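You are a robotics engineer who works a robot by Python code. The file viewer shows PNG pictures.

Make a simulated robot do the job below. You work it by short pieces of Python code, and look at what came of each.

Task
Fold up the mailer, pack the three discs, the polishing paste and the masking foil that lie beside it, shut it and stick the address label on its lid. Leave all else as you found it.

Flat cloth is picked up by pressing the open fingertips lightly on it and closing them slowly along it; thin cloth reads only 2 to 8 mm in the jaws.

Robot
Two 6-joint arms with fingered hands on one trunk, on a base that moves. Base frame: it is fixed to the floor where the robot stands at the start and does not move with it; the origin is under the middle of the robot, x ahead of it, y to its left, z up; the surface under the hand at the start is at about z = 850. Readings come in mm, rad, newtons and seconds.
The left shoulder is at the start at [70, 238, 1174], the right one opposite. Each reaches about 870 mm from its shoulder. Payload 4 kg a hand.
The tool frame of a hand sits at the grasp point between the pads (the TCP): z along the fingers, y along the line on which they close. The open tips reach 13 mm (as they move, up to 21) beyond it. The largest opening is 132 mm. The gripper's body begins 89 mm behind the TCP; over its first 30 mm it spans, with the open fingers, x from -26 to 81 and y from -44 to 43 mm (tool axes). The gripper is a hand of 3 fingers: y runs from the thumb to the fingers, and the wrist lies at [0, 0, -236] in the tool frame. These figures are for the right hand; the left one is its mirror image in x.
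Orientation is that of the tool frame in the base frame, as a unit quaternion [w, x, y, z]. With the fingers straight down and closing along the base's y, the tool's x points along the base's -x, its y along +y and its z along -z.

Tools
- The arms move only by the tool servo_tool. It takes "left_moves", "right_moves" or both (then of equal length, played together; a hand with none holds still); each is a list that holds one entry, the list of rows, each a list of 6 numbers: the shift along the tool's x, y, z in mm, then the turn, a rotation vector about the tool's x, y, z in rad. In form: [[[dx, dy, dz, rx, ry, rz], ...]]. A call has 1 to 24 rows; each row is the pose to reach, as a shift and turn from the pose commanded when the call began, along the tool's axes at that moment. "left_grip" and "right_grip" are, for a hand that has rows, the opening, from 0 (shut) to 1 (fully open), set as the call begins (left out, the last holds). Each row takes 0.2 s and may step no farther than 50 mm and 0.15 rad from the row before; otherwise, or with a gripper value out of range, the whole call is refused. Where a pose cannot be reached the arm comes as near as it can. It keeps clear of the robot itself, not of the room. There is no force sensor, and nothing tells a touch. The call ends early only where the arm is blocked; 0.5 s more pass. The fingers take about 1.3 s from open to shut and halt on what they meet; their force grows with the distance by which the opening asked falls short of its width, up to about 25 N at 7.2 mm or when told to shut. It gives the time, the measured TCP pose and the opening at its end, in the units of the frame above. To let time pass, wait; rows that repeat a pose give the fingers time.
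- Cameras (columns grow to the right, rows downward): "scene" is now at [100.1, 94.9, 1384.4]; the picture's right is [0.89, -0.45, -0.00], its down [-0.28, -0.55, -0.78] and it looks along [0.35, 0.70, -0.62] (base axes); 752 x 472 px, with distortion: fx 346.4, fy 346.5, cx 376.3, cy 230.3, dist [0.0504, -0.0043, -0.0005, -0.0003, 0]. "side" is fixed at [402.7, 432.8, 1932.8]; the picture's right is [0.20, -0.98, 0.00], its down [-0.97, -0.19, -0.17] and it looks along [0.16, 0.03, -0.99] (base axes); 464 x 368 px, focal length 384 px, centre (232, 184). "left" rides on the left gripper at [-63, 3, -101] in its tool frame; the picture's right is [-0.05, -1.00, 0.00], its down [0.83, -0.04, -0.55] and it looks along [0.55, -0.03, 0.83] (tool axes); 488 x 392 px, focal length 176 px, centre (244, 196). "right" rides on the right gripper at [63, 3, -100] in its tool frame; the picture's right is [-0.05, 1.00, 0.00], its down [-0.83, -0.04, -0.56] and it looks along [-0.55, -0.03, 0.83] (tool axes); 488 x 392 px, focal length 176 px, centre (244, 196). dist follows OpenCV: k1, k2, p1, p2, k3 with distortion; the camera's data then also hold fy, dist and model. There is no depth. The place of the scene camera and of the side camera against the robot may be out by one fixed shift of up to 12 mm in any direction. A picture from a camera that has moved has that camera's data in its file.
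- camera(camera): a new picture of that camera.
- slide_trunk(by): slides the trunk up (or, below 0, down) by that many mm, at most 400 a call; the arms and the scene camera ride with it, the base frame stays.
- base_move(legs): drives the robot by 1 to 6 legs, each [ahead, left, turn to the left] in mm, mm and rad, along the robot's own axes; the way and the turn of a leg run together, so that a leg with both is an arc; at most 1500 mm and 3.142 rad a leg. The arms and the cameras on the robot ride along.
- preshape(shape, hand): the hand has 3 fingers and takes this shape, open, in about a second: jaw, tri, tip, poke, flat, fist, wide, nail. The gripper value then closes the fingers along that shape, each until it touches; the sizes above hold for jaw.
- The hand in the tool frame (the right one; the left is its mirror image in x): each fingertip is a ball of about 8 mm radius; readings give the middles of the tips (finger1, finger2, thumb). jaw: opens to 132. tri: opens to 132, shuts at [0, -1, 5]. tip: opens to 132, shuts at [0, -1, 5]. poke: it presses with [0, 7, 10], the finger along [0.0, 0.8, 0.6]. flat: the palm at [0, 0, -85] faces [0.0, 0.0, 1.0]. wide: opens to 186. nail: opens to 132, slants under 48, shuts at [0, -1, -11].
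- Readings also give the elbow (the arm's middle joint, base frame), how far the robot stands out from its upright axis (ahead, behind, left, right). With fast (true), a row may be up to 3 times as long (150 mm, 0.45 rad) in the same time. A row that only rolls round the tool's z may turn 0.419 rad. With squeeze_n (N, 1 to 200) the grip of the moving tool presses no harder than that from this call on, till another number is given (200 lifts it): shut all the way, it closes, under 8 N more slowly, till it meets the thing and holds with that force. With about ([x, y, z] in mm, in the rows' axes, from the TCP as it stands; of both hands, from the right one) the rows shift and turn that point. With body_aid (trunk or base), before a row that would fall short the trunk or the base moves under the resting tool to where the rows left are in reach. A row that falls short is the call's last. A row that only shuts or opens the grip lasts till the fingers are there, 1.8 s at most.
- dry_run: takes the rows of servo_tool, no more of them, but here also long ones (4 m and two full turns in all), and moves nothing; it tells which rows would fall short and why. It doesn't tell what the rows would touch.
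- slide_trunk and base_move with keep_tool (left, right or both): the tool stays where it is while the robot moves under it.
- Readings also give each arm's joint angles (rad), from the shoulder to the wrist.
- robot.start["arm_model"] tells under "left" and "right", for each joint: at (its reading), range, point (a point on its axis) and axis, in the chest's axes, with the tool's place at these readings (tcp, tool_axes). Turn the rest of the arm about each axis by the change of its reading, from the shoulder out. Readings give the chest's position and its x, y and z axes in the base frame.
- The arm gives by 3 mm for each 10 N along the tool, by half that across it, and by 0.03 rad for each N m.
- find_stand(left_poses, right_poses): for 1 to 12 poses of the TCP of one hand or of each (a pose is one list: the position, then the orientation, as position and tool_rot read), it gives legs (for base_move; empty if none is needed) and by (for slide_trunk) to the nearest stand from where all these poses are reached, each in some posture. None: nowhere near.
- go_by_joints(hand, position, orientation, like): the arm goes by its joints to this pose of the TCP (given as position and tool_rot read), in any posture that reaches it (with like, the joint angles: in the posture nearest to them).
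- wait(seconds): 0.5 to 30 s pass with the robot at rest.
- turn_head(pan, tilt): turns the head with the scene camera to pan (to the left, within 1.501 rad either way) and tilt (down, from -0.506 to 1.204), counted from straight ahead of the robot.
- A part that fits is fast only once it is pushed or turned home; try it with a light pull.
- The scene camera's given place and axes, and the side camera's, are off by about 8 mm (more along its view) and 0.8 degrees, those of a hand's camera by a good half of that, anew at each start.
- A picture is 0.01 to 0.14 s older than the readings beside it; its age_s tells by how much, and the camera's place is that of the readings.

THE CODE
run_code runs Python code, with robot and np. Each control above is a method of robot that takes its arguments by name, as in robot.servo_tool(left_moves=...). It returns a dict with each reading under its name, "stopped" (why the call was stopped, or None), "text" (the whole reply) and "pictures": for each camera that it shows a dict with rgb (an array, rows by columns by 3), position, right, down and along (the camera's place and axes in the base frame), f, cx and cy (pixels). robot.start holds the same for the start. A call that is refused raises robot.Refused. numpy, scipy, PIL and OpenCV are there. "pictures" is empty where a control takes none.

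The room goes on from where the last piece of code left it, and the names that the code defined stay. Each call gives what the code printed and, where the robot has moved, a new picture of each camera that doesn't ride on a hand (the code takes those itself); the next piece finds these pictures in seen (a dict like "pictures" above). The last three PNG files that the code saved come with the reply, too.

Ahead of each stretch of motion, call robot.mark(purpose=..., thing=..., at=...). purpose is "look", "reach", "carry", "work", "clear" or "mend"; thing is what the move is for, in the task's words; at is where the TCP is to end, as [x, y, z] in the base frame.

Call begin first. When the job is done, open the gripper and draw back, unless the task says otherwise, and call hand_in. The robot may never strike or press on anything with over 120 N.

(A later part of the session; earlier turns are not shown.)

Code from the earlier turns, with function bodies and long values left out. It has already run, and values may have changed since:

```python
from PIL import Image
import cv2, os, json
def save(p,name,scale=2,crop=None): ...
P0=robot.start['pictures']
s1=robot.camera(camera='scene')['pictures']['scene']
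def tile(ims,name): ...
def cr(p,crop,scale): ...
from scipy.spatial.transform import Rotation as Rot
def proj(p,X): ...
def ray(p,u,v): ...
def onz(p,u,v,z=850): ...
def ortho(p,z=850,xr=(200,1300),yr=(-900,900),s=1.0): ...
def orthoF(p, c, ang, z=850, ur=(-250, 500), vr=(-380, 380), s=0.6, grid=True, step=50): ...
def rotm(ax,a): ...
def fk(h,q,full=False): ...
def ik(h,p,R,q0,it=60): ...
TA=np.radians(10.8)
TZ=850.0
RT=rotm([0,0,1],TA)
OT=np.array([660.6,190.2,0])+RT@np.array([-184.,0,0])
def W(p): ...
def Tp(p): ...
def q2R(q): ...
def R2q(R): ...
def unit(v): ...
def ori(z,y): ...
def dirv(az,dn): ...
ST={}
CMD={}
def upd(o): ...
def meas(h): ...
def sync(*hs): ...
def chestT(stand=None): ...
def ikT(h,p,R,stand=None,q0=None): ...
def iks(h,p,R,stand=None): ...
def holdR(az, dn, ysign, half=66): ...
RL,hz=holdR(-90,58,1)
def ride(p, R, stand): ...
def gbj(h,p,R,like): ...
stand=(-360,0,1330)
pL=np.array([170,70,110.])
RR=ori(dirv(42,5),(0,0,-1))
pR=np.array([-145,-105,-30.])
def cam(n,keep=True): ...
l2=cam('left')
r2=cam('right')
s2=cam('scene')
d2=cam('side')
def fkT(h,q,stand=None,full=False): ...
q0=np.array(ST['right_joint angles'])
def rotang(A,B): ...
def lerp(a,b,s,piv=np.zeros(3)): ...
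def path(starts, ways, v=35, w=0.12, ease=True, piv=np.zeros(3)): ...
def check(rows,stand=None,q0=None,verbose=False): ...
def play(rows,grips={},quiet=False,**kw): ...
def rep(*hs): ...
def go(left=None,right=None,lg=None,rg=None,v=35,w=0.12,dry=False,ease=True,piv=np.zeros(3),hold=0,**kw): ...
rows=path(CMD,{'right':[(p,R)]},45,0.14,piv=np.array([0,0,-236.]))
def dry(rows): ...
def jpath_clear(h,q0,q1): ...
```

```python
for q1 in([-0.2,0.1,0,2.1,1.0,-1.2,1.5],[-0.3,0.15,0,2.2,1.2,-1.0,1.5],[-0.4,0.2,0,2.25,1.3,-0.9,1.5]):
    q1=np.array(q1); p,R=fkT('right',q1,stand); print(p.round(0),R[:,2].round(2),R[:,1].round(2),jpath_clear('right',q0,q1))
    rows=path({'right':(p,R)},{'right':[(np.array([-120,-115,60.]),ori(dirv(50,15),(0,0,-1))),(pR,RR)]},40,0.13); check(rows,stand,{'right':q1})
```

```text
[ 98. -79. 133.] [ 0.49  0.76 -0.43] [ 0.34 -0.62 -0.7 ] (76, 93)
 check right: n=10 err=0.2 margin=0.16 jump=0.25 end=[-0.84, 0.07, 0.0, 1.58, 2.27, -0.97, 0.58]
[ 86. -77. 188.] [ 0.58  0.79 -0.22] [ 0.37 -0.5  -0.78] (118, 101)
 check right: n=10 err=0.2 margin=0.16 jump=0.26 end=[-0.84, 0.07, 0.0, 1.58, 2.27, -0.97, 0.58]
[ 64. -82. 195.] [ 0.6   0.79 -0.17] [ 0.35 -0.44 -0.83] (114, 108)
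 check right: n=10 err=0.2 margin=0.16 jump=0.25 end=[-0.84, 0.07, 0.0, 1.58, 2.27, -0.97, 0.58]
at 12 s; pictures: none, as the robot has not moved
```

```python
q1=np.array([-0.55,0.55,0,2.25,1.6,-0.75,1.5]); p,R=fkT('right',q1,stand); cl=jpath_clear('right',q0,q1); print(p.round(0),R[:,2].round(2),R[:,1].round(2),cl)
def drive(stand,**kw):
    c,Rc=chestT()
    hd=np.arctan2(Rc[1,0],Rc[0,0]); turn=(np.radians(stand[3]) if len(stand)>3 else 0)-hd
    d=rotm([0,0,1],-hd)@np.array([stand[0]-c[0],stand[1]-c[1],0])
    if abs(turn)>1e-3:
        A=np.array([[np.sin(turn),-(1-np.cos(turn))],[1-np.cos(turn),np.sin(turn)]])/turn
        d[:2]=np.linalg.solve(A,d[:2])
    o=robot.base_move(legs=[[float(d[0]),float(d[1]),float(turn)]],**kw); upd(o); sync()
    c,Rc=chestT(); print(o['stopped'],c.round(1),np.degrees(np.arctan2(Rc[1,0],Rc[0,0])).round(2)); return o
if cl[0]>70 and cl[1]>130:
    robot.mark(purpose="reach",thing="mailer's front wall",at=W(p).tolist())
    gbj('right',*fkT('right',q1),q1)
    robot.mark(purpose="reach",thing="mailer",at=W(pL).tolist())
    o=drive(stand); print(meas('left')[0],meas('right')[0])
    o=robot.turn_head(pan=0.0,tilt=1.08); upd(o)
    l3=cam('left'); s3=cam('scene'); r3=cam('right'); save(l3,'a.png',2); save(s3,'b.png',2); save(r3,'c.png',2)
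```

```text
[  12. -119.  163.] [ 0.5   0.83 -0.25] [ 0.24 -0.41 -0.88] (76, 182)
right None [-153.4 -250.1  162. ] [-0.55, 0.55, 0.0, 2.25, 1.6, -0.75, 1.501]
None [-358.7   -1.5  479.3] -0.06
[171.58117571  70.98438422 111.3       ] [  13.83591409 -118.20822249  161.8       ]
at 21 s; pictures: scene, side, a.png, b.png, c.png
```

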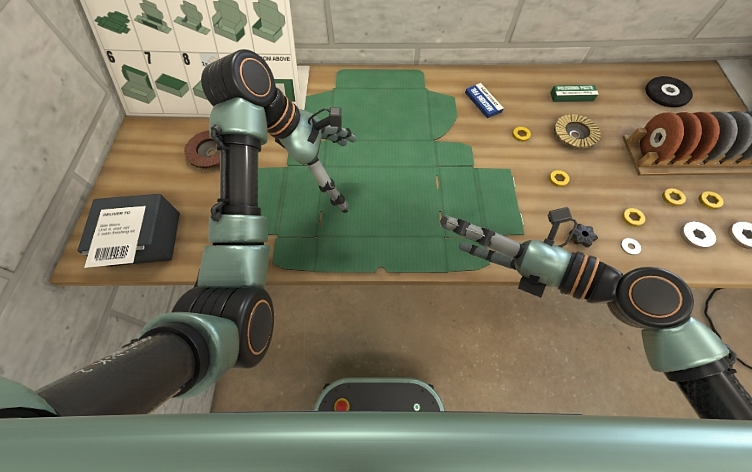

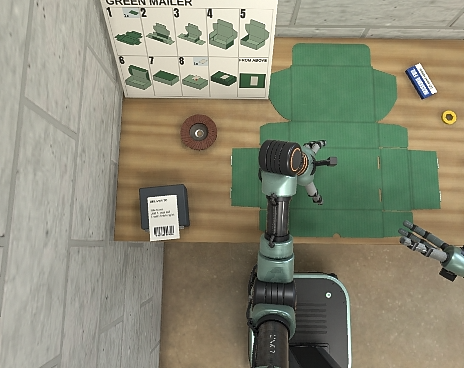

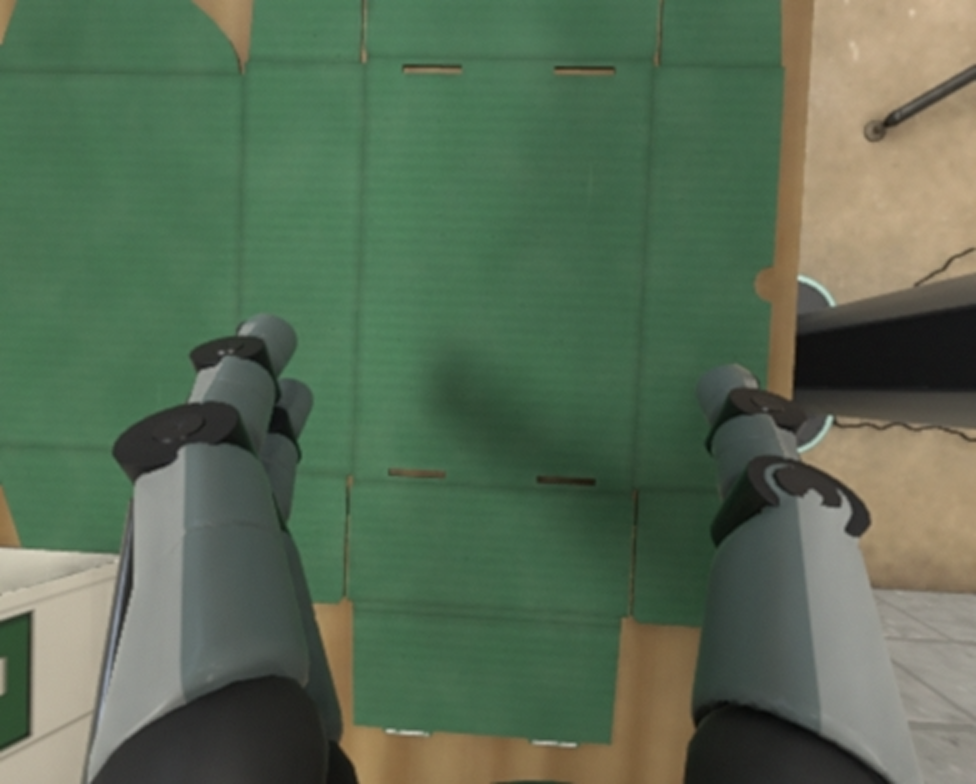

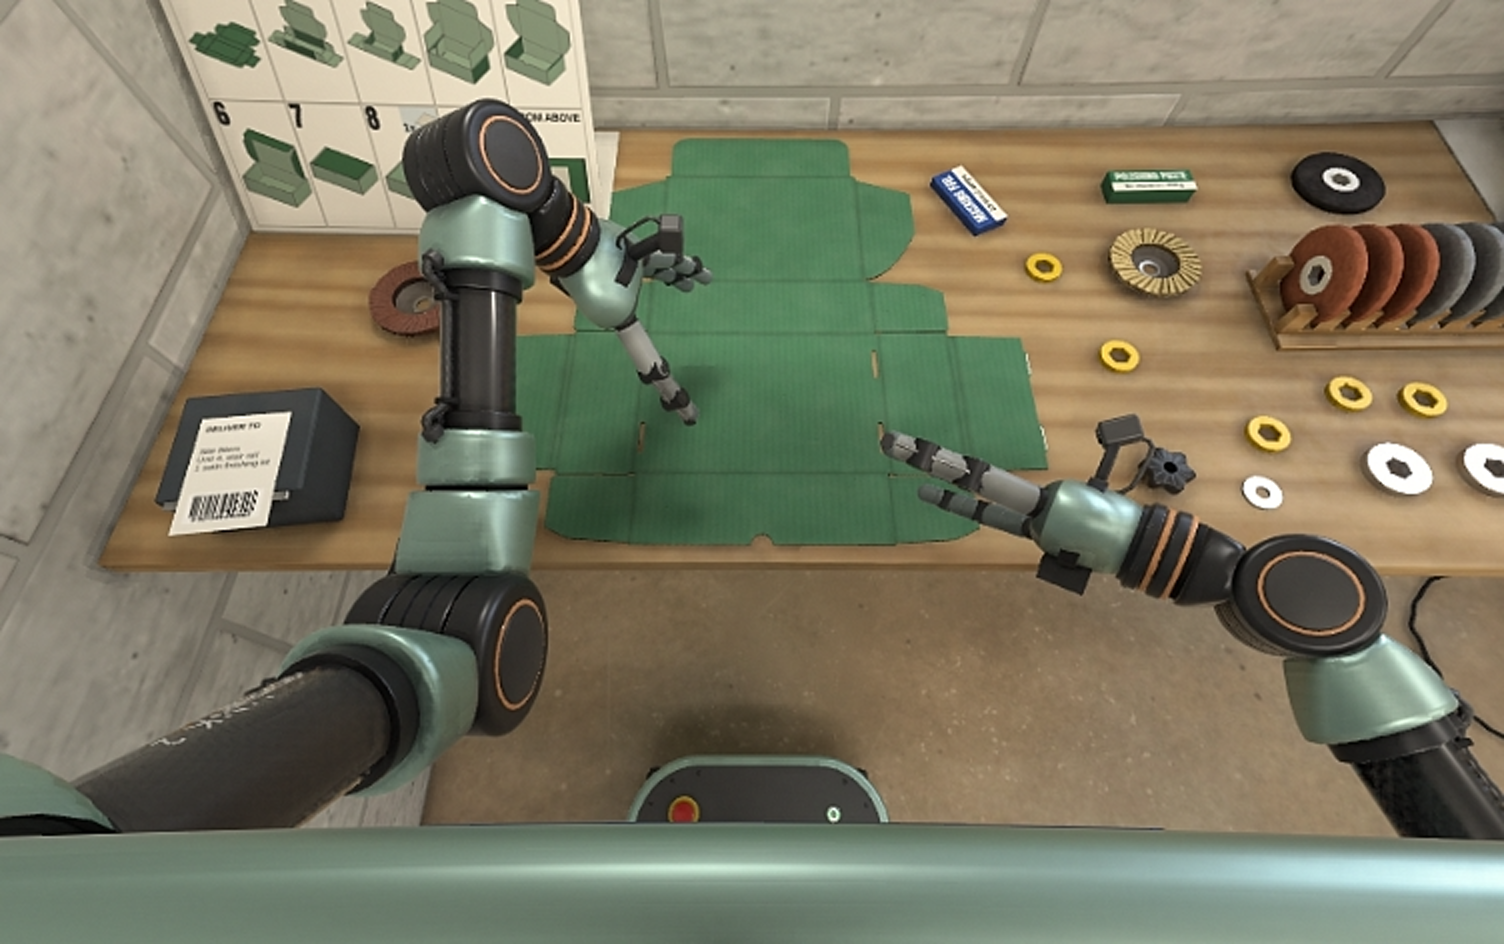

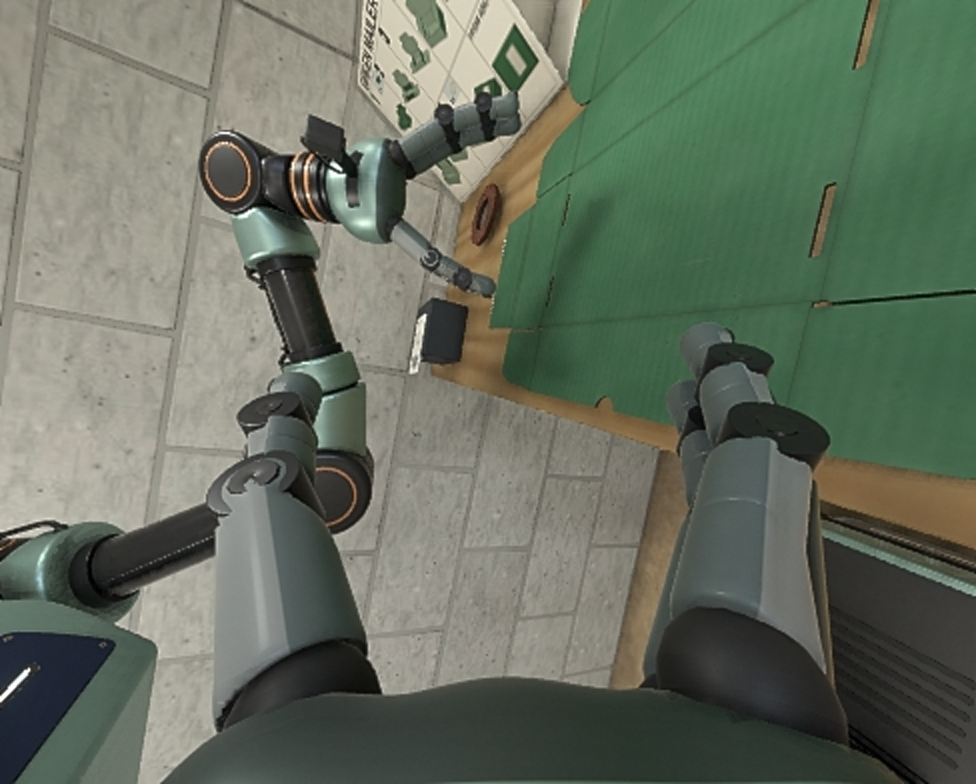

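```python
from scipy.optimize import least_squares
P0['scene']['name']='scene'; P0['side']['name']='side'; s1['name']='scene'
views=[P0['right'],r2,r3,P0['left'],l2,l3,P0['scene'],s1,s2,s3,P0['side'],d2]
vn='r0 r2 r3 l0 l2 l3 s0 s1 s2 s3 d0 d2'.split()
def patch(p,cx,cy,half,z=2,s=1.0):
    xs=np.arange(-half,half+1)*s; Y,X=np.meshgrid(cy-xs,cx-xs)
    Wp=OT+np.stack([X,Y,np.full_like(X,z)],-1)@RT.T
    uv=proj(p,Wp).astype(np.float32)
    im=cv2.remap(p['rgb'],uv[...,0],uv[...,1],cv2.INTER_CUBIC).astype(np.float32)+1
    h,w=p['rgb'].shape[:2]; ins=(uv[...,0]>0)&(uv[...,0]<w-1)&(uv[...,1]>0)&(uv[...,1]<h-1)
    g=(im[...,0]-im[...,1])/(im[...,0]+im[...,1])
    return cv2.GaussianBlur(g,(0,0),1.2),ins
# features in the side picture's rectification (X from table edge, Y left)
F=[]
for sg,off in((1,-3),(-1,-5)):
    F+=[(222,sg*126+off),(126,sg*126+off),(259,sg*294+off),(92,sg*294+off),(263,sg*214+off),(87,sg*214+off),(340,sg*124+off),(328,sg*212+off),(24,sg*212+off),(512,sg*122+off),(585,sg*112+off)]
F+=[(15,-4),(487,-196)]
ref=P0['side']; obs=[]
for vi,p in enumerate(views):
    n=0
    for fi,(fx,fy) in enumerate(F):
        t,_=patch(ref,fx,fy,24); S=42; im,ins=patch(p,fx,fy,24+S)
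        m=cv2.matchTemplate(im,t,cv2.TM_CCOEFF_NORMED); _,mx,_,(j,i)=cv2.minMaxLoc(m)
        if mx<0.86 or not(0<i<2*S and 0<j<2*S) or not ins[i:i+49,j:j+49].all(): continue
        di=0.5*(m[i-1,j]-m[i+1,j])/(m[i-1,j]-2*m[i,j]+m[i+1,j]); dj=0.5*(m[i,j-1]-m[i,j+1])/(m[i,j-1]-2*m[i,j]+m[i,j+1])
        X=W([fx-(i+di-S),fy-(j+dj-S),2]); obs.append((vi,fi,proj(p,X))); n+=1
    print(vn[vi],n,end='; ')
names=['right','left','scene','side']
def corr(p,c):
    q=dict(p); A=np.stack([p['right'],p['down'],p['along']],1)
    q['position']=p['position']+A@c[:3]; A=A@Rot.from_rotvec(c[3:]).as_matrix()
    q['right'],q['down'],q['along']=A.T; return q
def resid(x,detail=False):
    C={n:x[6*i:6*i+6] for i,n in enumerate(names)}; z=x[24]; sh=x[25:28]; FP=x[28:].reshape(-1,2); out=[]
    cv=[corr(p,C[p['name']]) for p in views]
    for q in cv:
        if q['name']=='scene': q['position']=q['position']+sh
    for vi,fi,uv in obs: out.append((proj(cv[vi],W([*FP[fi],z]))-uv)/0.4)
    if detail: return np.array(out)*0.4
    pri=[np.r_[C[n][:3]/(3 if i<2 else 6+4*(i==3)),C[n][3:]/(0.006 if i<2 else 0.012)] for i,n in enumerate(names)]
    return np.r_[np.ravel(out),np.ravel(pri),(z-2)/8,sh/7,(FP-np.array(F)).ravel()/100]
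x0=np.r_[np.zeros(24),2,np.zeros(3),np.ravel(F)].astype(float)
sol=least_squares(resid,x0,loss='soft_l1',x_scale='jac'); x=sol.x
e=resid(x,True); print('\nrms',np.median(np.linalg.norm(e,axis=1)), (np.linalg.norm(e,axis=1)>1.5).sum(), len(e))
for i,n in enumerate(names): print(n,x[6*i:6*i+3].round(1),np.degrees(x[6*i+3:6*i+6]).round(2))
cov=np.linalg.pinv(sol.jac.T@sol.jac)
print('z top',x[24],'+-',np.sqrt(cov[24,24]),'scene shift',x[25:28].round(1)); print((x[28:].reshape(-1,2)-np.array(F)).round(1).tolist())
CAL={n:x[6*i:6*i+6].copy() for i,n in enumerate(names)}; SSH=x[25:28].copy(); ZTOP=x[24]
def cc(p):
    q=corr(p,CAL[p['name']])
    if q['name']=='scene': q['position']=q['position']+SSH
    return q
# fingertips against the picture
ims=[]
for p,h in((l3,'left'),(r3,'right')):
    q=cc(p); im=cv2.resize(p['rgb'],None,fx=3,fy=3,interpolation=cv2.INTER_CUBIC); P,R=p['tool']
    for t in ST[h+'_fingertips']:
        X=P+R@np.array(t); uv=proj(q,X); d=np.linalg.norm(X-q['position'])
        cv2.circle(im,tuple(((uv+0.5)*3).round().astype(int)),int(3*176*8/d),(255,0,0),1)
    ims.append(im[400:750,250:1250])
Image.fromarray(np.vstack(ims)).save('a.png')
```

```text
r0 19; r2 20; r3 9; l0 3; l2 10; l3 9; s0 12; s1 24; s2 20; s3 18; d0 24; d2 22; 
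rms 0.16372856622458548 8 190
right [-2.6 -2.5 -9.3] [0.07 0.06 0.16]
left [-6.3  0.9  4.3] [ 0.64 -0.33  0.05]
scene [-7.8  3.2  7.6] [-0.62  0.04 -0.32]
side [-5.7 -1.9 -2.4] [-0.16 -0.08 -0.35]
z top 1.9700416776359477 +- 0.6064603426274359 scene shift [ 2.6  5.1 -2.8]
[[-0.4, 6.9], [0.3, 6.8], [-1.4, 7.4], [-1.6, 6.7], [-0.7, 8.1], [-0.9, 7.2], [-0.2, 9.0], [-0.6, 8.5], [-1.0, 6.7], [-0.0, 8.8], [0.4, 9.0], [1.6, 7.1], [1.0, 6.0], [2.6, 6.9], [2.4, 5.8], [1.8, 7.1], [1.8, 5.6], [1.4, 7.0], [2.1, 7.8], [1.4, 5.5], [1.5, 9.2], [1.3, 9.7], [-0.1, 5.7], [1.9, 9.0]]
at 21 s; pictures: a.png
```

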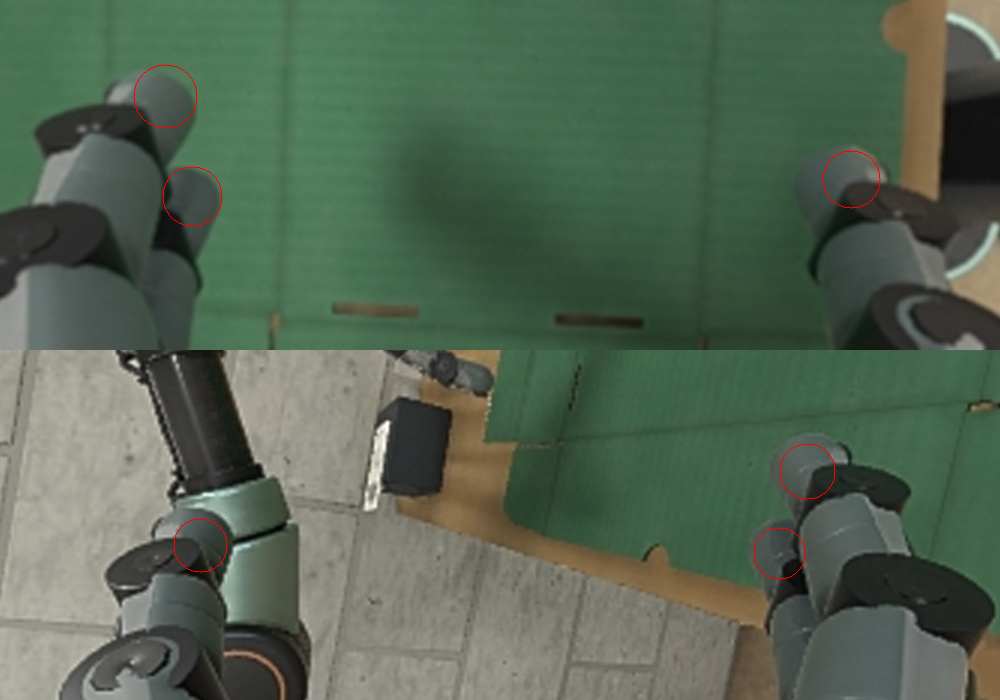

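```python
tips_obs=[(5,0,(158,103)),(5,1,(186,200)),(5,2,(838,185)),(2,2,(192,545-350)),(2,0,(806,470-350)),(2,1,(783,548-350))]
tips_obs=[(vi,ti,np.array([(u+250)/3-0.5,(v+400)/3-0.5])) for vi,ti,(u,v) in tips_obs]
TIP={h:np.array(ST[h+'_fingertips']) for h in('left','right')}
nv=len(views); nF=len(F)
def resid2(x,detail=False):
    C={n:x[6*i:6*i+6] for i,n in enumerate(names)}; z=x[24]; sh=x[25:28]; FP=x[28:28+2*nF].reshape(-1,2); N=x[28+2*nF:-3].reshape(-1,6); g=x[-3:]; out=[]
    c0=[corr(p,C[p['name']]) for p in views]; cv=[corr(p,N[i]) for i,p in enumerate(c0)]
    for i,q in enumerate(cv):
        if q['name']=='scene': q['position']=q['position']+sh
        if i in(2,5,9):
            Rg=rotm([0,0,1],g[2]); q['position']=Rg@(q['position']-[130,90,0])+[130+g[0],90+g[1],0]
            for k in('right','down','along'): q[k]=Rg@q[k]
    for vi,fi,uv in obs: out.append((proj(cv[vi],W([*FP[fi],z]))-uv)/0.25)
    to=[]
    for vi,ti,uv in tips_obs:
        P,R=views[vi]['tool']; to.append((proj(c0[vi],P+R@TIP[views[vi]['name']][ti])-uv)/1.5)
    if detail: return np.array(out)*0.25,np.array(to)*1.5
    pri=[np.r_[C[n][:3]/(2.5 if i<2 else 5+3*(i==3)),C[n][3:]/(0.005 if i<2 else 0.009)] for i,n in enumerate(names)]
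    return np.r_[np.ravel(out),np.ravel(to),np.ravel(pri),(z-2)/8,sh/7,(FP-np.array(F)).ravel()/100,(N/np.array([.7,.7,.7,.002,.002,.002])).ravel(),g/[3,3,0.005]]
x0=np.r_[np.zeros(24),2,np.zeros(3),np.ravel(F),np.zeros(6*nv+3)].astype(float)
print(resid2(x0,True)[1].round(1).tolist())
sol=least_squares(resid2,x0,loss='soft_l1',f_scale=2,x_scale='jac',max_nfev=25); x=sol.x
e,te=resid2(x,True); print('rms',np.median(np.linalg.norm(e,axis=1)), te.round(1).tolist())
for i,n in enumerate(names): print(n,x[6*i:6*i+3].round(1),np.degrees(x[6*i+3:6*i+6]).round(2))
cov=np.linalg.pinv(sol.jac.T@sol.jac)
print('z top',x[24],'+-',np.sqrt(cov[24,24]),'scene shift',x[25:28].round(1),'drive',x[-3:].round(4)); print((x[28:28+2*nF].reshape(-1,2)-np.array(F)).mean(0))
print(x[28+2*nF:-3].reshape(-1,6)[:,:3].round(1).tolist())
CAL={n:x[6*i:6*i+6].copy() for i,n in enumerate(names)}; SSH=x[25:28].copy(); ZTOP=x[24]
def orthoT(p,z=2,ur=(-200,640),vr=(-400,400),s=0.7,**k): return orthoF(cc(p),OT[:2],TA,TZ+z,ur,vr,s,**k)
Image.fromarray(orthoT(l3,ZTOP,(-20,400),(-180,340),0.4)).save('a.png'); Image.fromarray(orthoT(s3,ZTOP,(-30,640),(-340,340),0.55)).save('b.png')
```

```text
[[-5.1, -2.0], [-4.7, -2.2], [-10.3, -2.4], [-7.6, -3.8], [5.4, -5.2], [2.5, -1.4]]
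rms 0.15087280626118119 [[-0.3, -0.4], [-0.1, 0.4], [1.7, -0.5], [1.8, -0.0], [0.5, 0.3], [-1.2, 1.8]]
right [-2.1 -2.5 -8.5] [ 0.09 -0.    0.11]
left [-4.4 -0.4  4.1] [ 0.55 -0.42  0.11]
scene [-7.   4.8  7.6] [-0.74  0.08 -0.32]
side [-6.2 -2.   4.1] [-0.2   0.1  -0.33]
z top 3.158835630418567 +- 0.9670449690456431 scene shift [ 6.   6.4 -2.3] drive [ 0.058  -0.2451 -0.0003]
[-1.08457627  6.09867081]
[[0.4, -0.2, -0.4], [-0.6, -0.4, -0.5], [-0.3, -0.1, 0.2], [0.3, 0.2, -0.2], [-1.2, 0.1, 1.0], [-0.0, -0.2, 0.0], [-0.4, 0.2, 0.4], [0.1, 0.1, 0.3], [0.0, 0.2, 0.5], [0.1, -0.5, -1.6], [-0.1, 0.1, -0.1], [0.0, -0.1, 0.1]]
at 21 s; pictures: a.png, b.png
```

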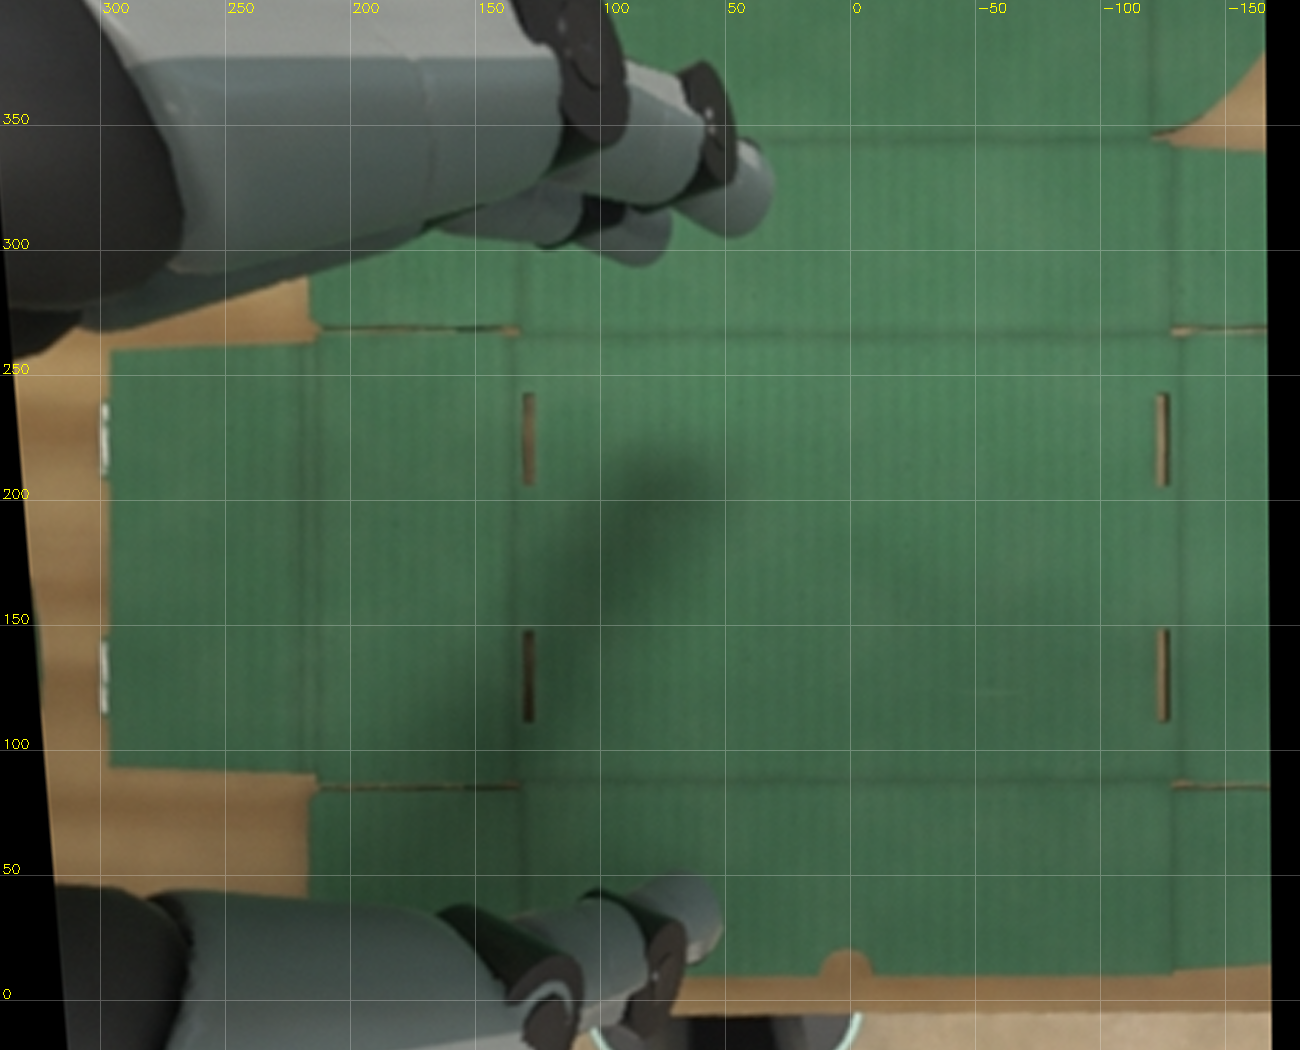

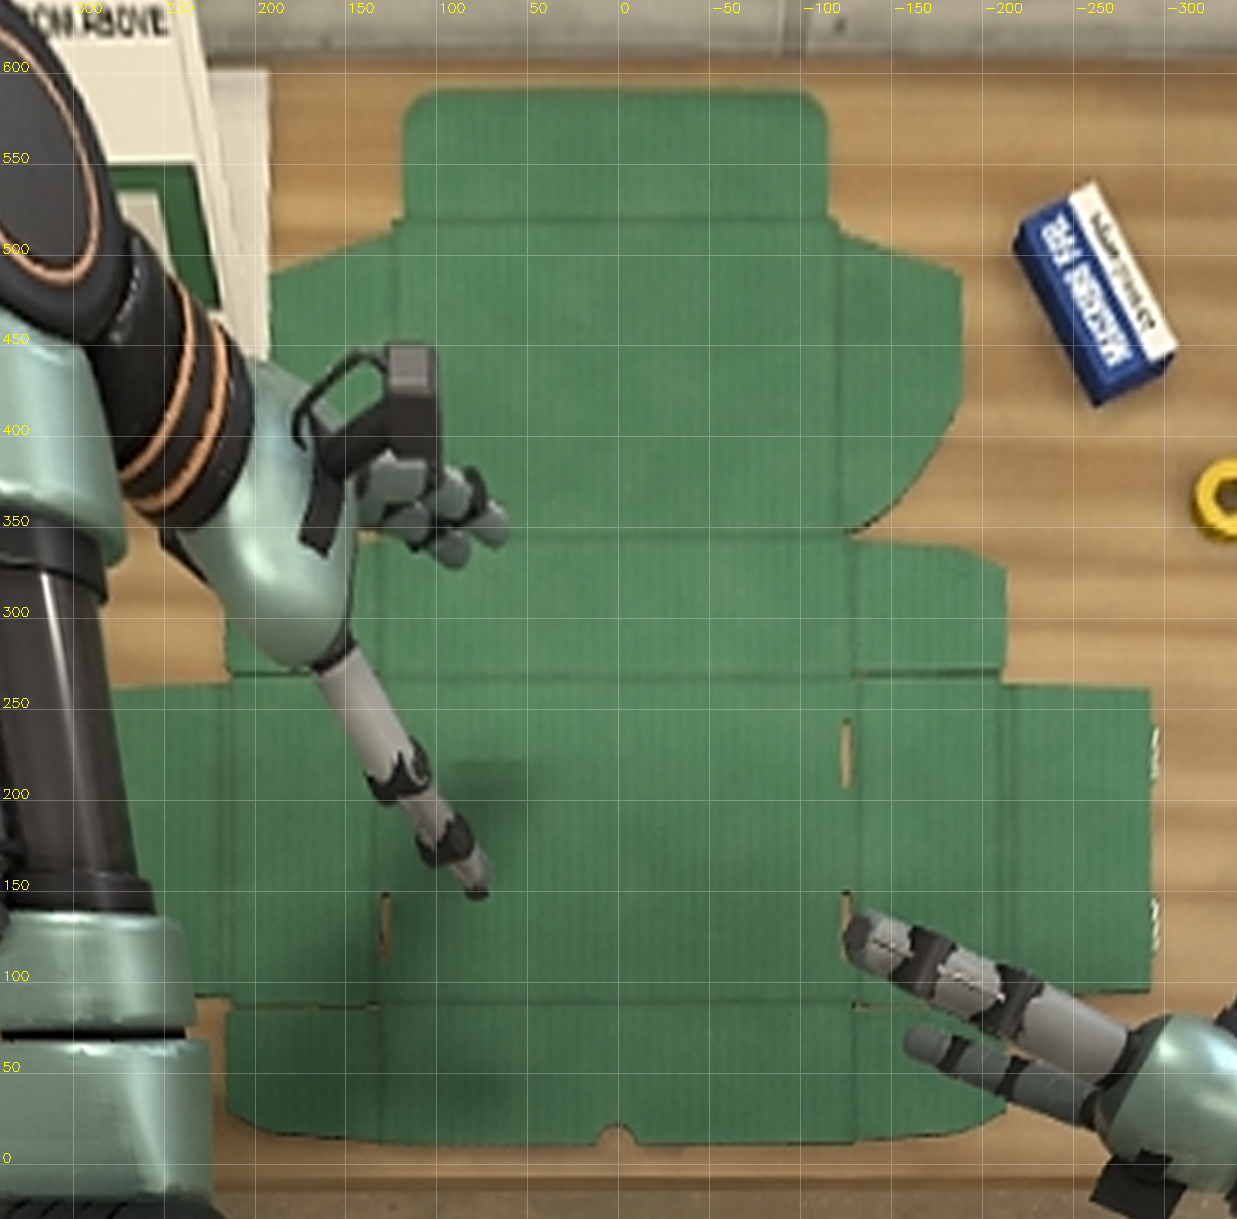

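```python
sync()
robot.mark(purpose="reach",thing="mailer",at=W([177,45,18]).tolist())
go(left=[((175,55,60),RL),((177,45,23),RL)],right=[((-110,-112,70),ori(dirv(50,14),(0,0,-1))),((-135,-85,-35),RR)],lg=115,rg=0)
print(ST['left_fingertips'],ST['right_fingertips'])
def probe(h,d,step=2.0,nmax=6,thr=1.6):
    d=unit(d); base=meas(h)[0]-CMD[h][0]
    for i in range(nmax):
        play({h:[(CMD[h][0]+d*step,CMD[h][1])]},quiet=True)
        dev=meas(h)[0]-CMD[h][0]-base
        print('  ',CMD[h][0].round(1),dev.round(1),ST[h+'_fingertips'])
        if -dev@d>thr: return True
    return False
probe('left',(0,0,-1),2.5,4,1.3); rep()
l4=cam('left'); save(l4,'a.png',2)
```

```text
check left: n=9 err=0.2 margin=0.11 jump=0.03 end=[0.37, -0.16, 0.0, 1.38, 0.41, -1.66, 0.09]
 check right: n=9 err=0.1 margin=0.18 jump=0.19 end=[-0.81, 0.01, 0.0, 1.56, 2.2, -0.96, 0.59]
 left: t=23.7 at [177.5  46.3  21.9] dev [ 0.5  1.3 -1.1] rot [-0.   0.2 -0.2] w=113.3
 right: t=23.7 at [-132.9  -84.7  -34.8] dev [2.1 0.3 0.2] rot [ 0.1 -0.1 -0. ] w=85.3
[[-12.0, 64.9, 5.0], [11.5, 64.8, 4.5], [-0.6, -66.4, 3.9]] [[12.0, 47.9, 6.1], [-11.3, 47.7, 5.5], [-0.2, -52.2, 4.9]]
   [177.   45.   20.5] [ 0.7 -0.   0.5] [[-12.0, 64.9, 5.0], [11.5, 64.8, 4.5], [0.1, -67.5, 4.3]]
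   [177.  45.  18.] [-1.  -0.7  1.7] [[-12.0, 64.9, 5.0], [11.5, 64.8, 4.5], [0.4, -65.6, 4.6]]
 left: t=25.8 at [176.5  45.6  18.6] dev [-0.5  0.6  0.6] rot [ 0.1  0.4 -0.1] w=112.8
 right: t=25.8 at [-133.4  -84.6  -34.7] dev [1.6 0.4 0.3] rot [-0.  0.  0.] w=19.8
at 26 s; pictures: scene, side, a.png
```

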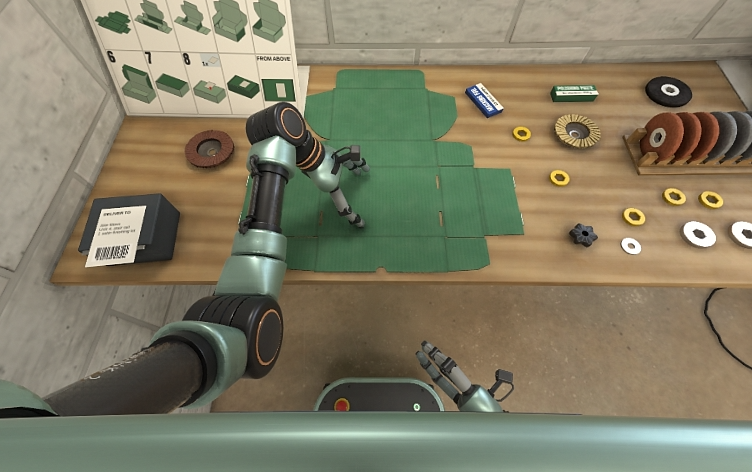

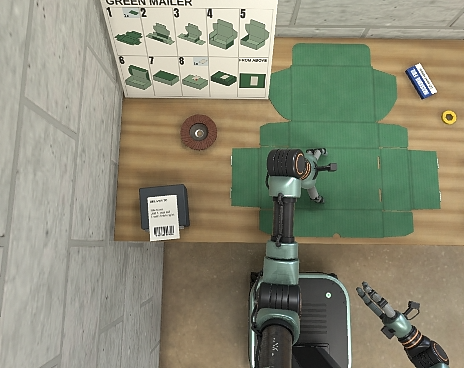

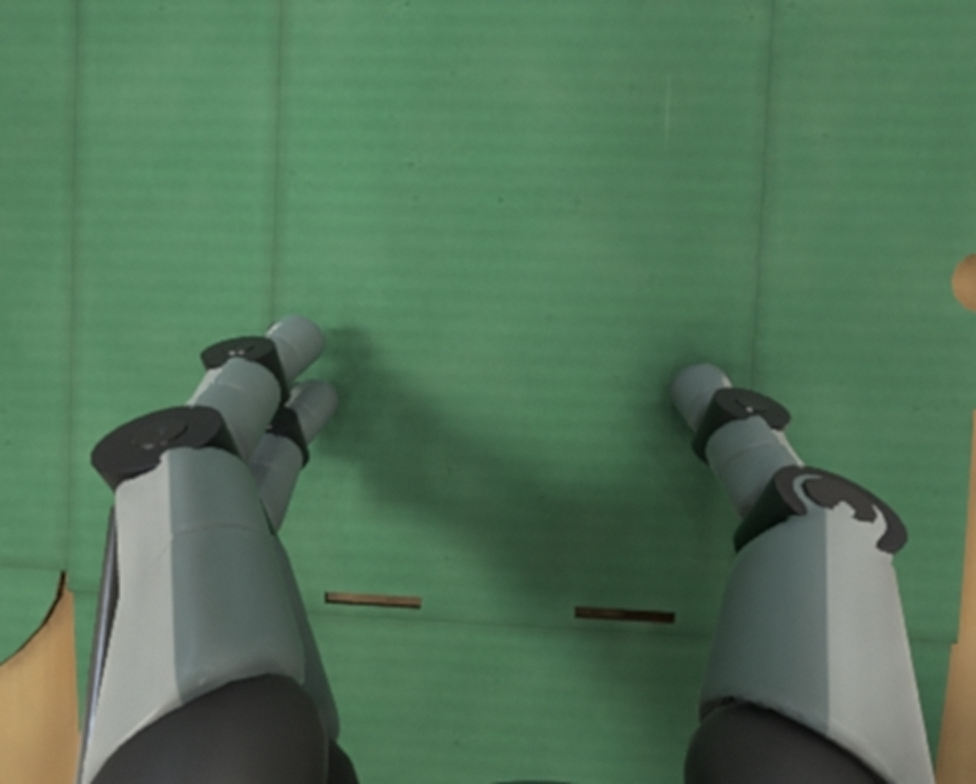

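```python
robot.mark(purpose="work",thing="mailer",at=W([177,45,15]).tolist())
play({'left':[(np.array([177,45,14.5]),RL)]}); print(ST['left_fingertips']); rep('right'); print(ST['right_fingertips'])
```

```text
left: t=26.6 at [179.2  46.4  19.4] dev [2.2 1.4 4.9] rot [ 0.   0.5 -0.2] w=112.8
[[-12.0, 64.9, 5.0], [11.5, 64.8, 4.5], [0.5, -67.3, 3.8]]
 right: t=26.6 at [-133.9  -84.2  -33.6] dev [1.1 0.8 1.4] rot [ 0.  -0.1  0.2] w=0.1
[[12.4, 4.9, 5.0], [-11.7, 5.2, 4.2], [-1.0, -10.8, 4.1]]
at 27 s; pictures: scene, side
```

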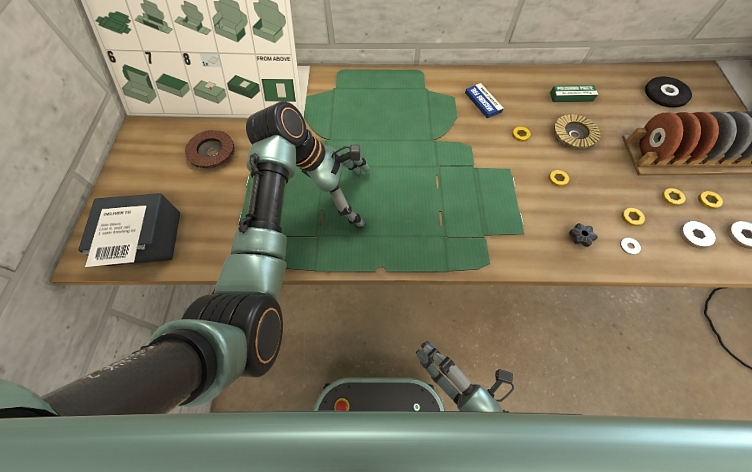

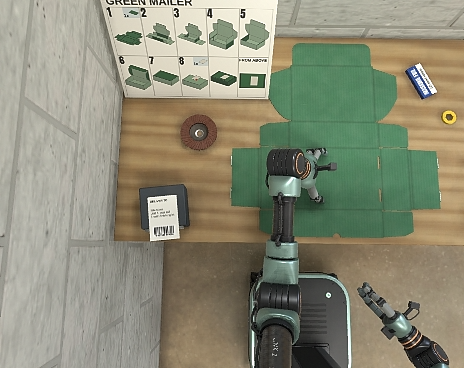

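```python
robot.mark(purpose="work",thing="mailer (draw it over the table edge)",at=W([32,43,17]).tolist())
go(left=[((165,44,16.5),RL),((31,43,16.5),RL)],v=22)
def look(*ns,scale=2):
    out={}
    for n,f in zip(ns,'abc'):
        p=cam(n); out[n]=p; save(p,f+'.png',scale if n!='side' else 3)
    return out
V=look('left','scene','right')
```

```text
check left: n=8 err=0.3 margin=0.12 jump=0.09 end=[-0.09, -0.28, 0.0, 1.91, 0.29, -1.77, 0.02]
 left: t=27.5 at [162.7  47.   19.8] dev [131.7   4.    3.3] rot [-0.1  0.5  0.1] w=114.1
at 27 s; pictures: scene, side, a.png, b.png, c.png
```

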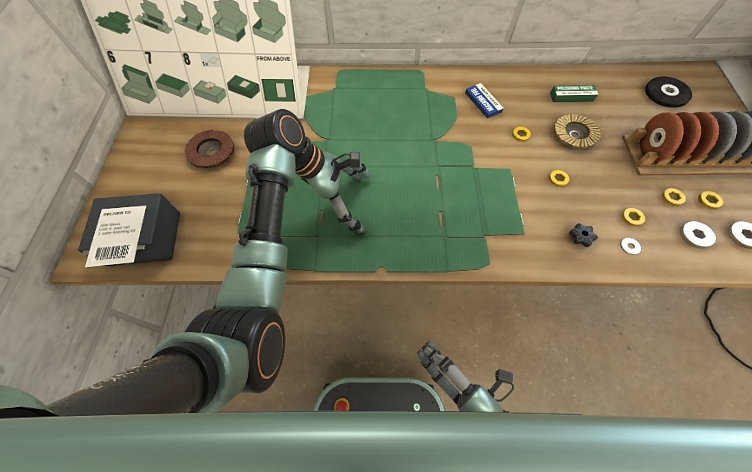

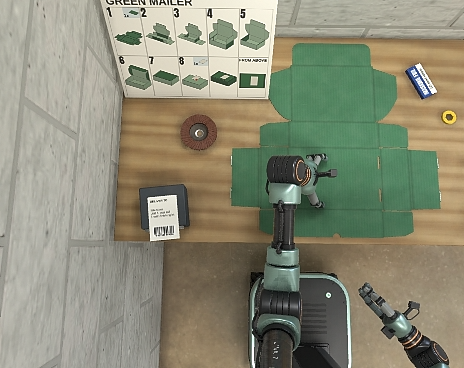

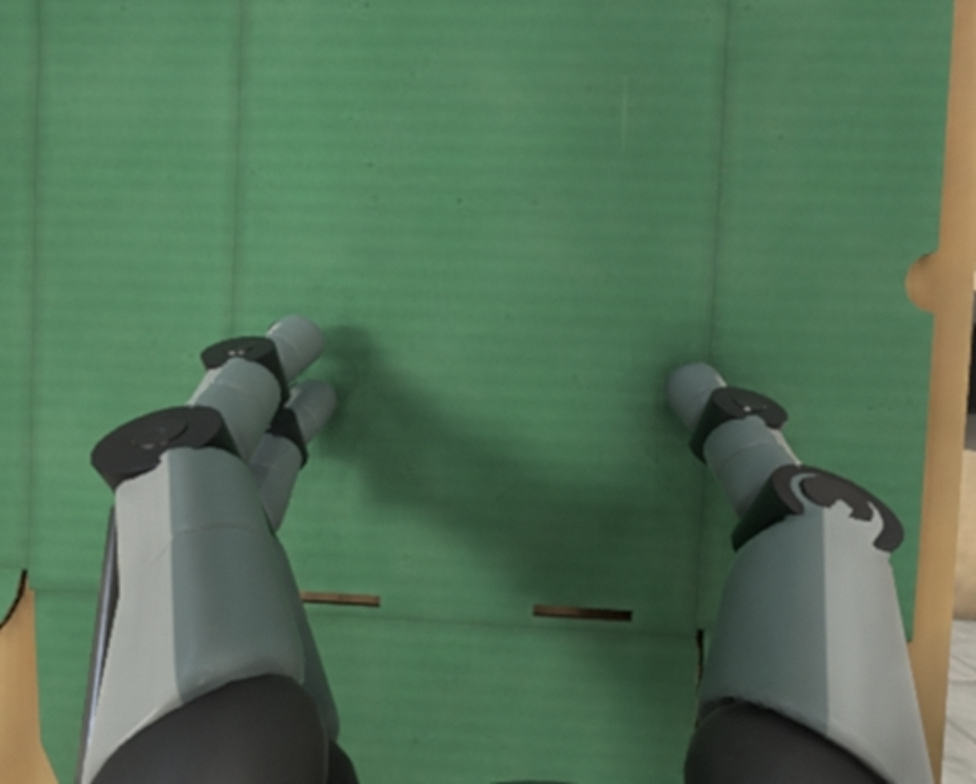

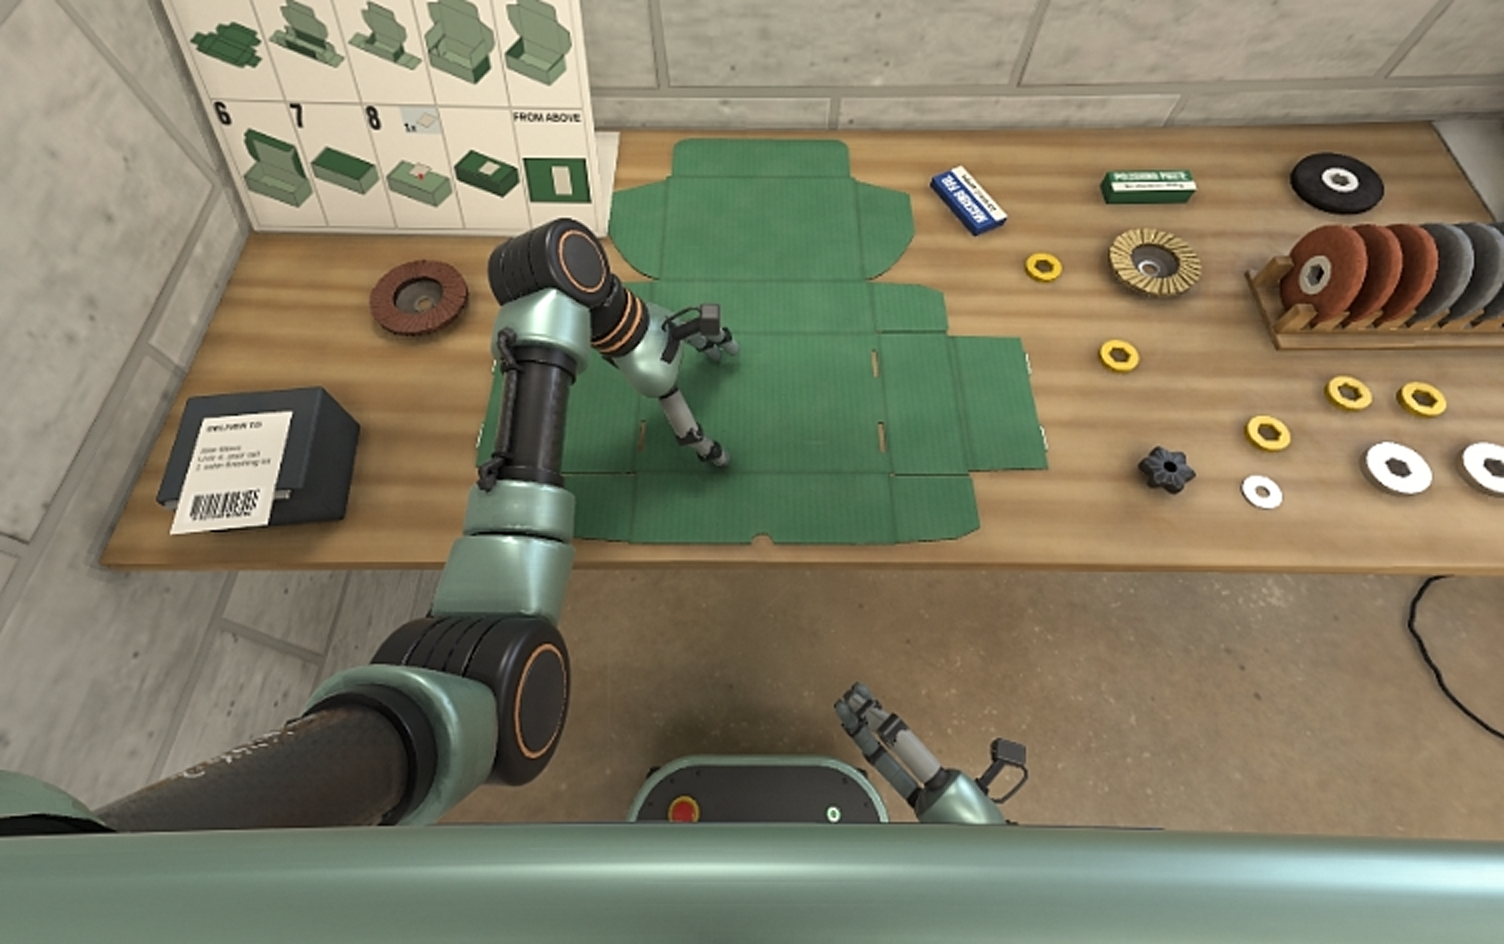

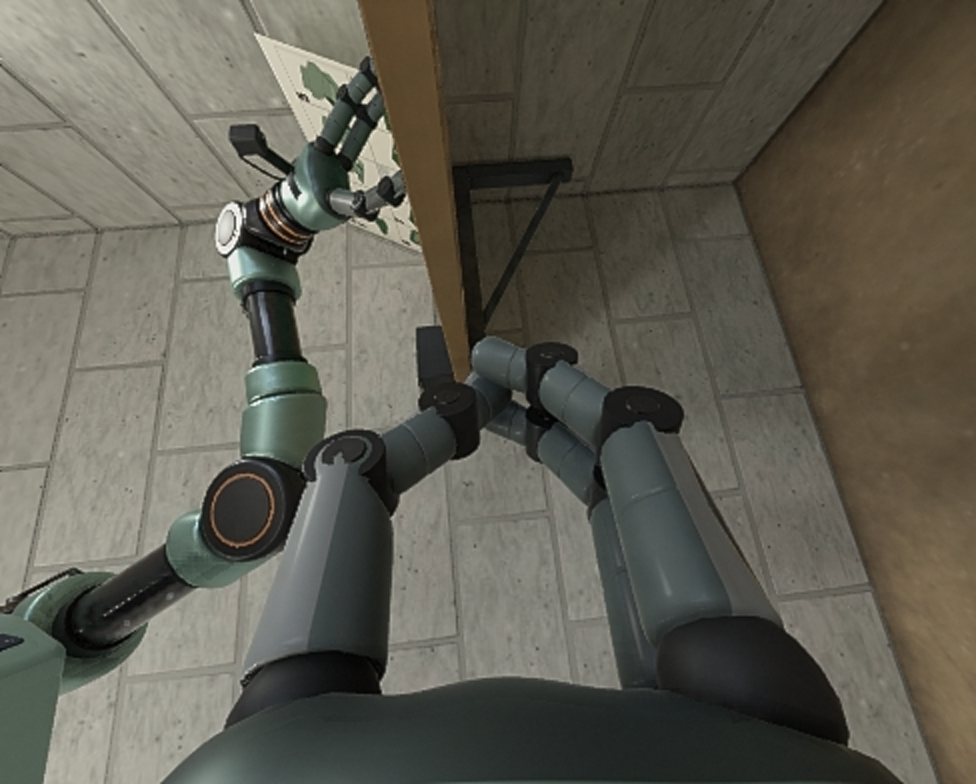

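```python
print(ST['text']); print(list(ST.keys()))
```

```text
t: 27.5
left_position: [630.9, 232.4, 869.8]
left_tool_rot: [0.227, 0.617, 0.737, -0.159]
left_width: 114.1
left_shape: jaw
left_fingertips: [[-12.0, 64.9, 5.0], [12.4, 66.0, 5.9], [-0.1, -65.5, 4.3]]
left_joint angles: [0.325, -0.166, 0.0, 1.433, 0.401, -1.679, 0.096]
left_elbow: [286.5, 304.8, 1037.7]
left hand out of reach, approached as far as the arm can: row 2 (row 2: the arm would meet the robot's body; short by 13.0 mm and 0.0 rad)
right_position: [364.6, 48.0, 816.5]
right_tool_rot: [-0.641, 0.699, -0.234, 0.215]
right_width: 0.1
right_shape: jaw
right_fingertips: [[11.8, -0.9, 3.6], [-12.4, -0.3, 2.6], [-0.3, -2.4, 0.8]]
right_joint angles: [-0.808, 0.01, 0.0, 1.562, 2.204, -0.967, 0.592]
right_elbow: [28.6, -174.7, 1085.6]
left joints allow a turn about the tool's z of: [2.967, -2.793]
trunk travel left (down, up): [-776.0, 164.0]
robot x, y, heading: [125.2, 89.0, 0.186]
stands out: [603.0, 267.0, 301.0, 305.0]
chest position: [125.9, 88.3, 1330.6]
chest axes: [[0.9825, 0.1862, -0.0006], [-0.1862, 0.9825, 0.0002], [0.0007, 0.0, 1.0]]
head pan, tilt: [0.0, 1.08]
['stopped', 'text', 't', 'left_position', 'left_tool_rot', 'left_width', 'left_shape', 'left_fingertips', 'left_joint angles', 'left_elbow', 'right_position', 'right_tool_rot', 'right_width', 'right_shape', 'right_fingertips', 'right_joint angles', 'right_elbow', 'trunk travel left (down, up)', 'robot x, y, heading', 'stands out', 'chest position', 'chest axes', 'head pan, tilt', "left joints allow a turn about the tool's z of", "right joints allow a turn about the tool's z of", 'left hand out of reach, approached as far as the arm can']
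at 27 s; pictures: none, as the robot has not moved
```

```python
def shift_between(pa,pb,pts,half=20,S=12):
    out=[]
    for fx,fy in pts:
        t,_=patch(cc(pa),fx,fy,half,3); im,ins=patch(cc(pb),fx,fy,half+S,3)
        m=cv2.matchTemplate(im,t,cv2.TM_CCOEFF_NORMED); _,mx,_,(j,i)=cv2.minMaxLoc(m)
        if 0<i<2*S and 0<j<2*S:
            di=0.5*(m[i-1,j]-m[i+1,j])/(m[i-1,j]-2*m[i,j]+m[i+1,j]); dj=0.5*(m[i,j-1]-m[i,j+1])/(m[i,j-1]-2*m[i,j]+m[i,j+1])
            out.append((round(-(i+di-S),1),round(-(j+dj-S),1),round(mx,2)))
    return out
d4=cam('side')
print(shift_between(d2,d4,[(260,296),(93,296),(260,-292),(590,-112),(590,115),(490,-190)]))
p,R=meas('left'); CMD['left']=(np.array([161.,44,16.5]),RL)
def dry1(h,p,R):
    t=dry({h:[(np.asarray(p,float),R)]}); return t.split('\n')[0][:150]
for X in(160,100,31):
    for Y in(45,65,85,105,125):
        q,e=ikT('left',(X,Y,16.5),RL); print(X,Y,q[[0,1,3]].round(2),dry1('left',(X,Y,16.5),RL))
```

```text
[(np.float32(0.0), np.float32(0.0), 1.0), (np.float32(0.0), np.float32(-0.0), 1.0), (np.float32(-0.1), np.float32(-0.0), 1.0), (np.float32(-0.1), np.float32(0.1), 1.0), (np.float32(-0.1), np.float32(-0.3), 1.0), (np.float32(-0.1), np.float32(0.1), 1.0)]
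160 45 [ 0.31 -0.17  1.43] every row is in reach
160 65 [ 0.31 -0.12  1.44] every row is in reach
160 85 [ 0.31 -0.07  1.45] every row is in reach
160 105 [ 0.31 -0.01  1.45] every row is in reach
160 125 [0.31 0.04 1.45] every row is in reach
100 45 [ 0.12 -0.21  1.68] left hand would fall short: row 1 (row 1: the arm would meet the robot's body; short by 61.0 mm and 0.0 rad; the last pose is in reach with the trunk 
100 65 [ 0.12 -0.15  1.69] every row is in reach
100 85 [ 0.12 -0.08  1.7 ] every row is in reach
100 105 [ 0.12 -0.02  1.7 ] every row is in reach
100 125 [0.12 0.05 1.7 ] every row is in reach
31 45 [-0.1  -0.27  1.91] left hand would fall short: row 1 (row 1: the arm would meet the robot's body; short by 130.0 mm and 0.0 rad; the last pose is in reach with the trunk
31 65 [-0.09 -0.19  1.92] left hand would fall short: row 1 (row 1: the arm would meet the robot's body; short by 131.0 mm and 0.0 rad; the last pose is in reach with the trunk
31 85 [-0.09 -0.11  1.93] every row is in reach
31 105 [-0.09 -0.02  1.93] every row is in reach
31 125 [-0.09  0.06  1.93] every row is in reach
at 27 s; pictures: scene, side
```

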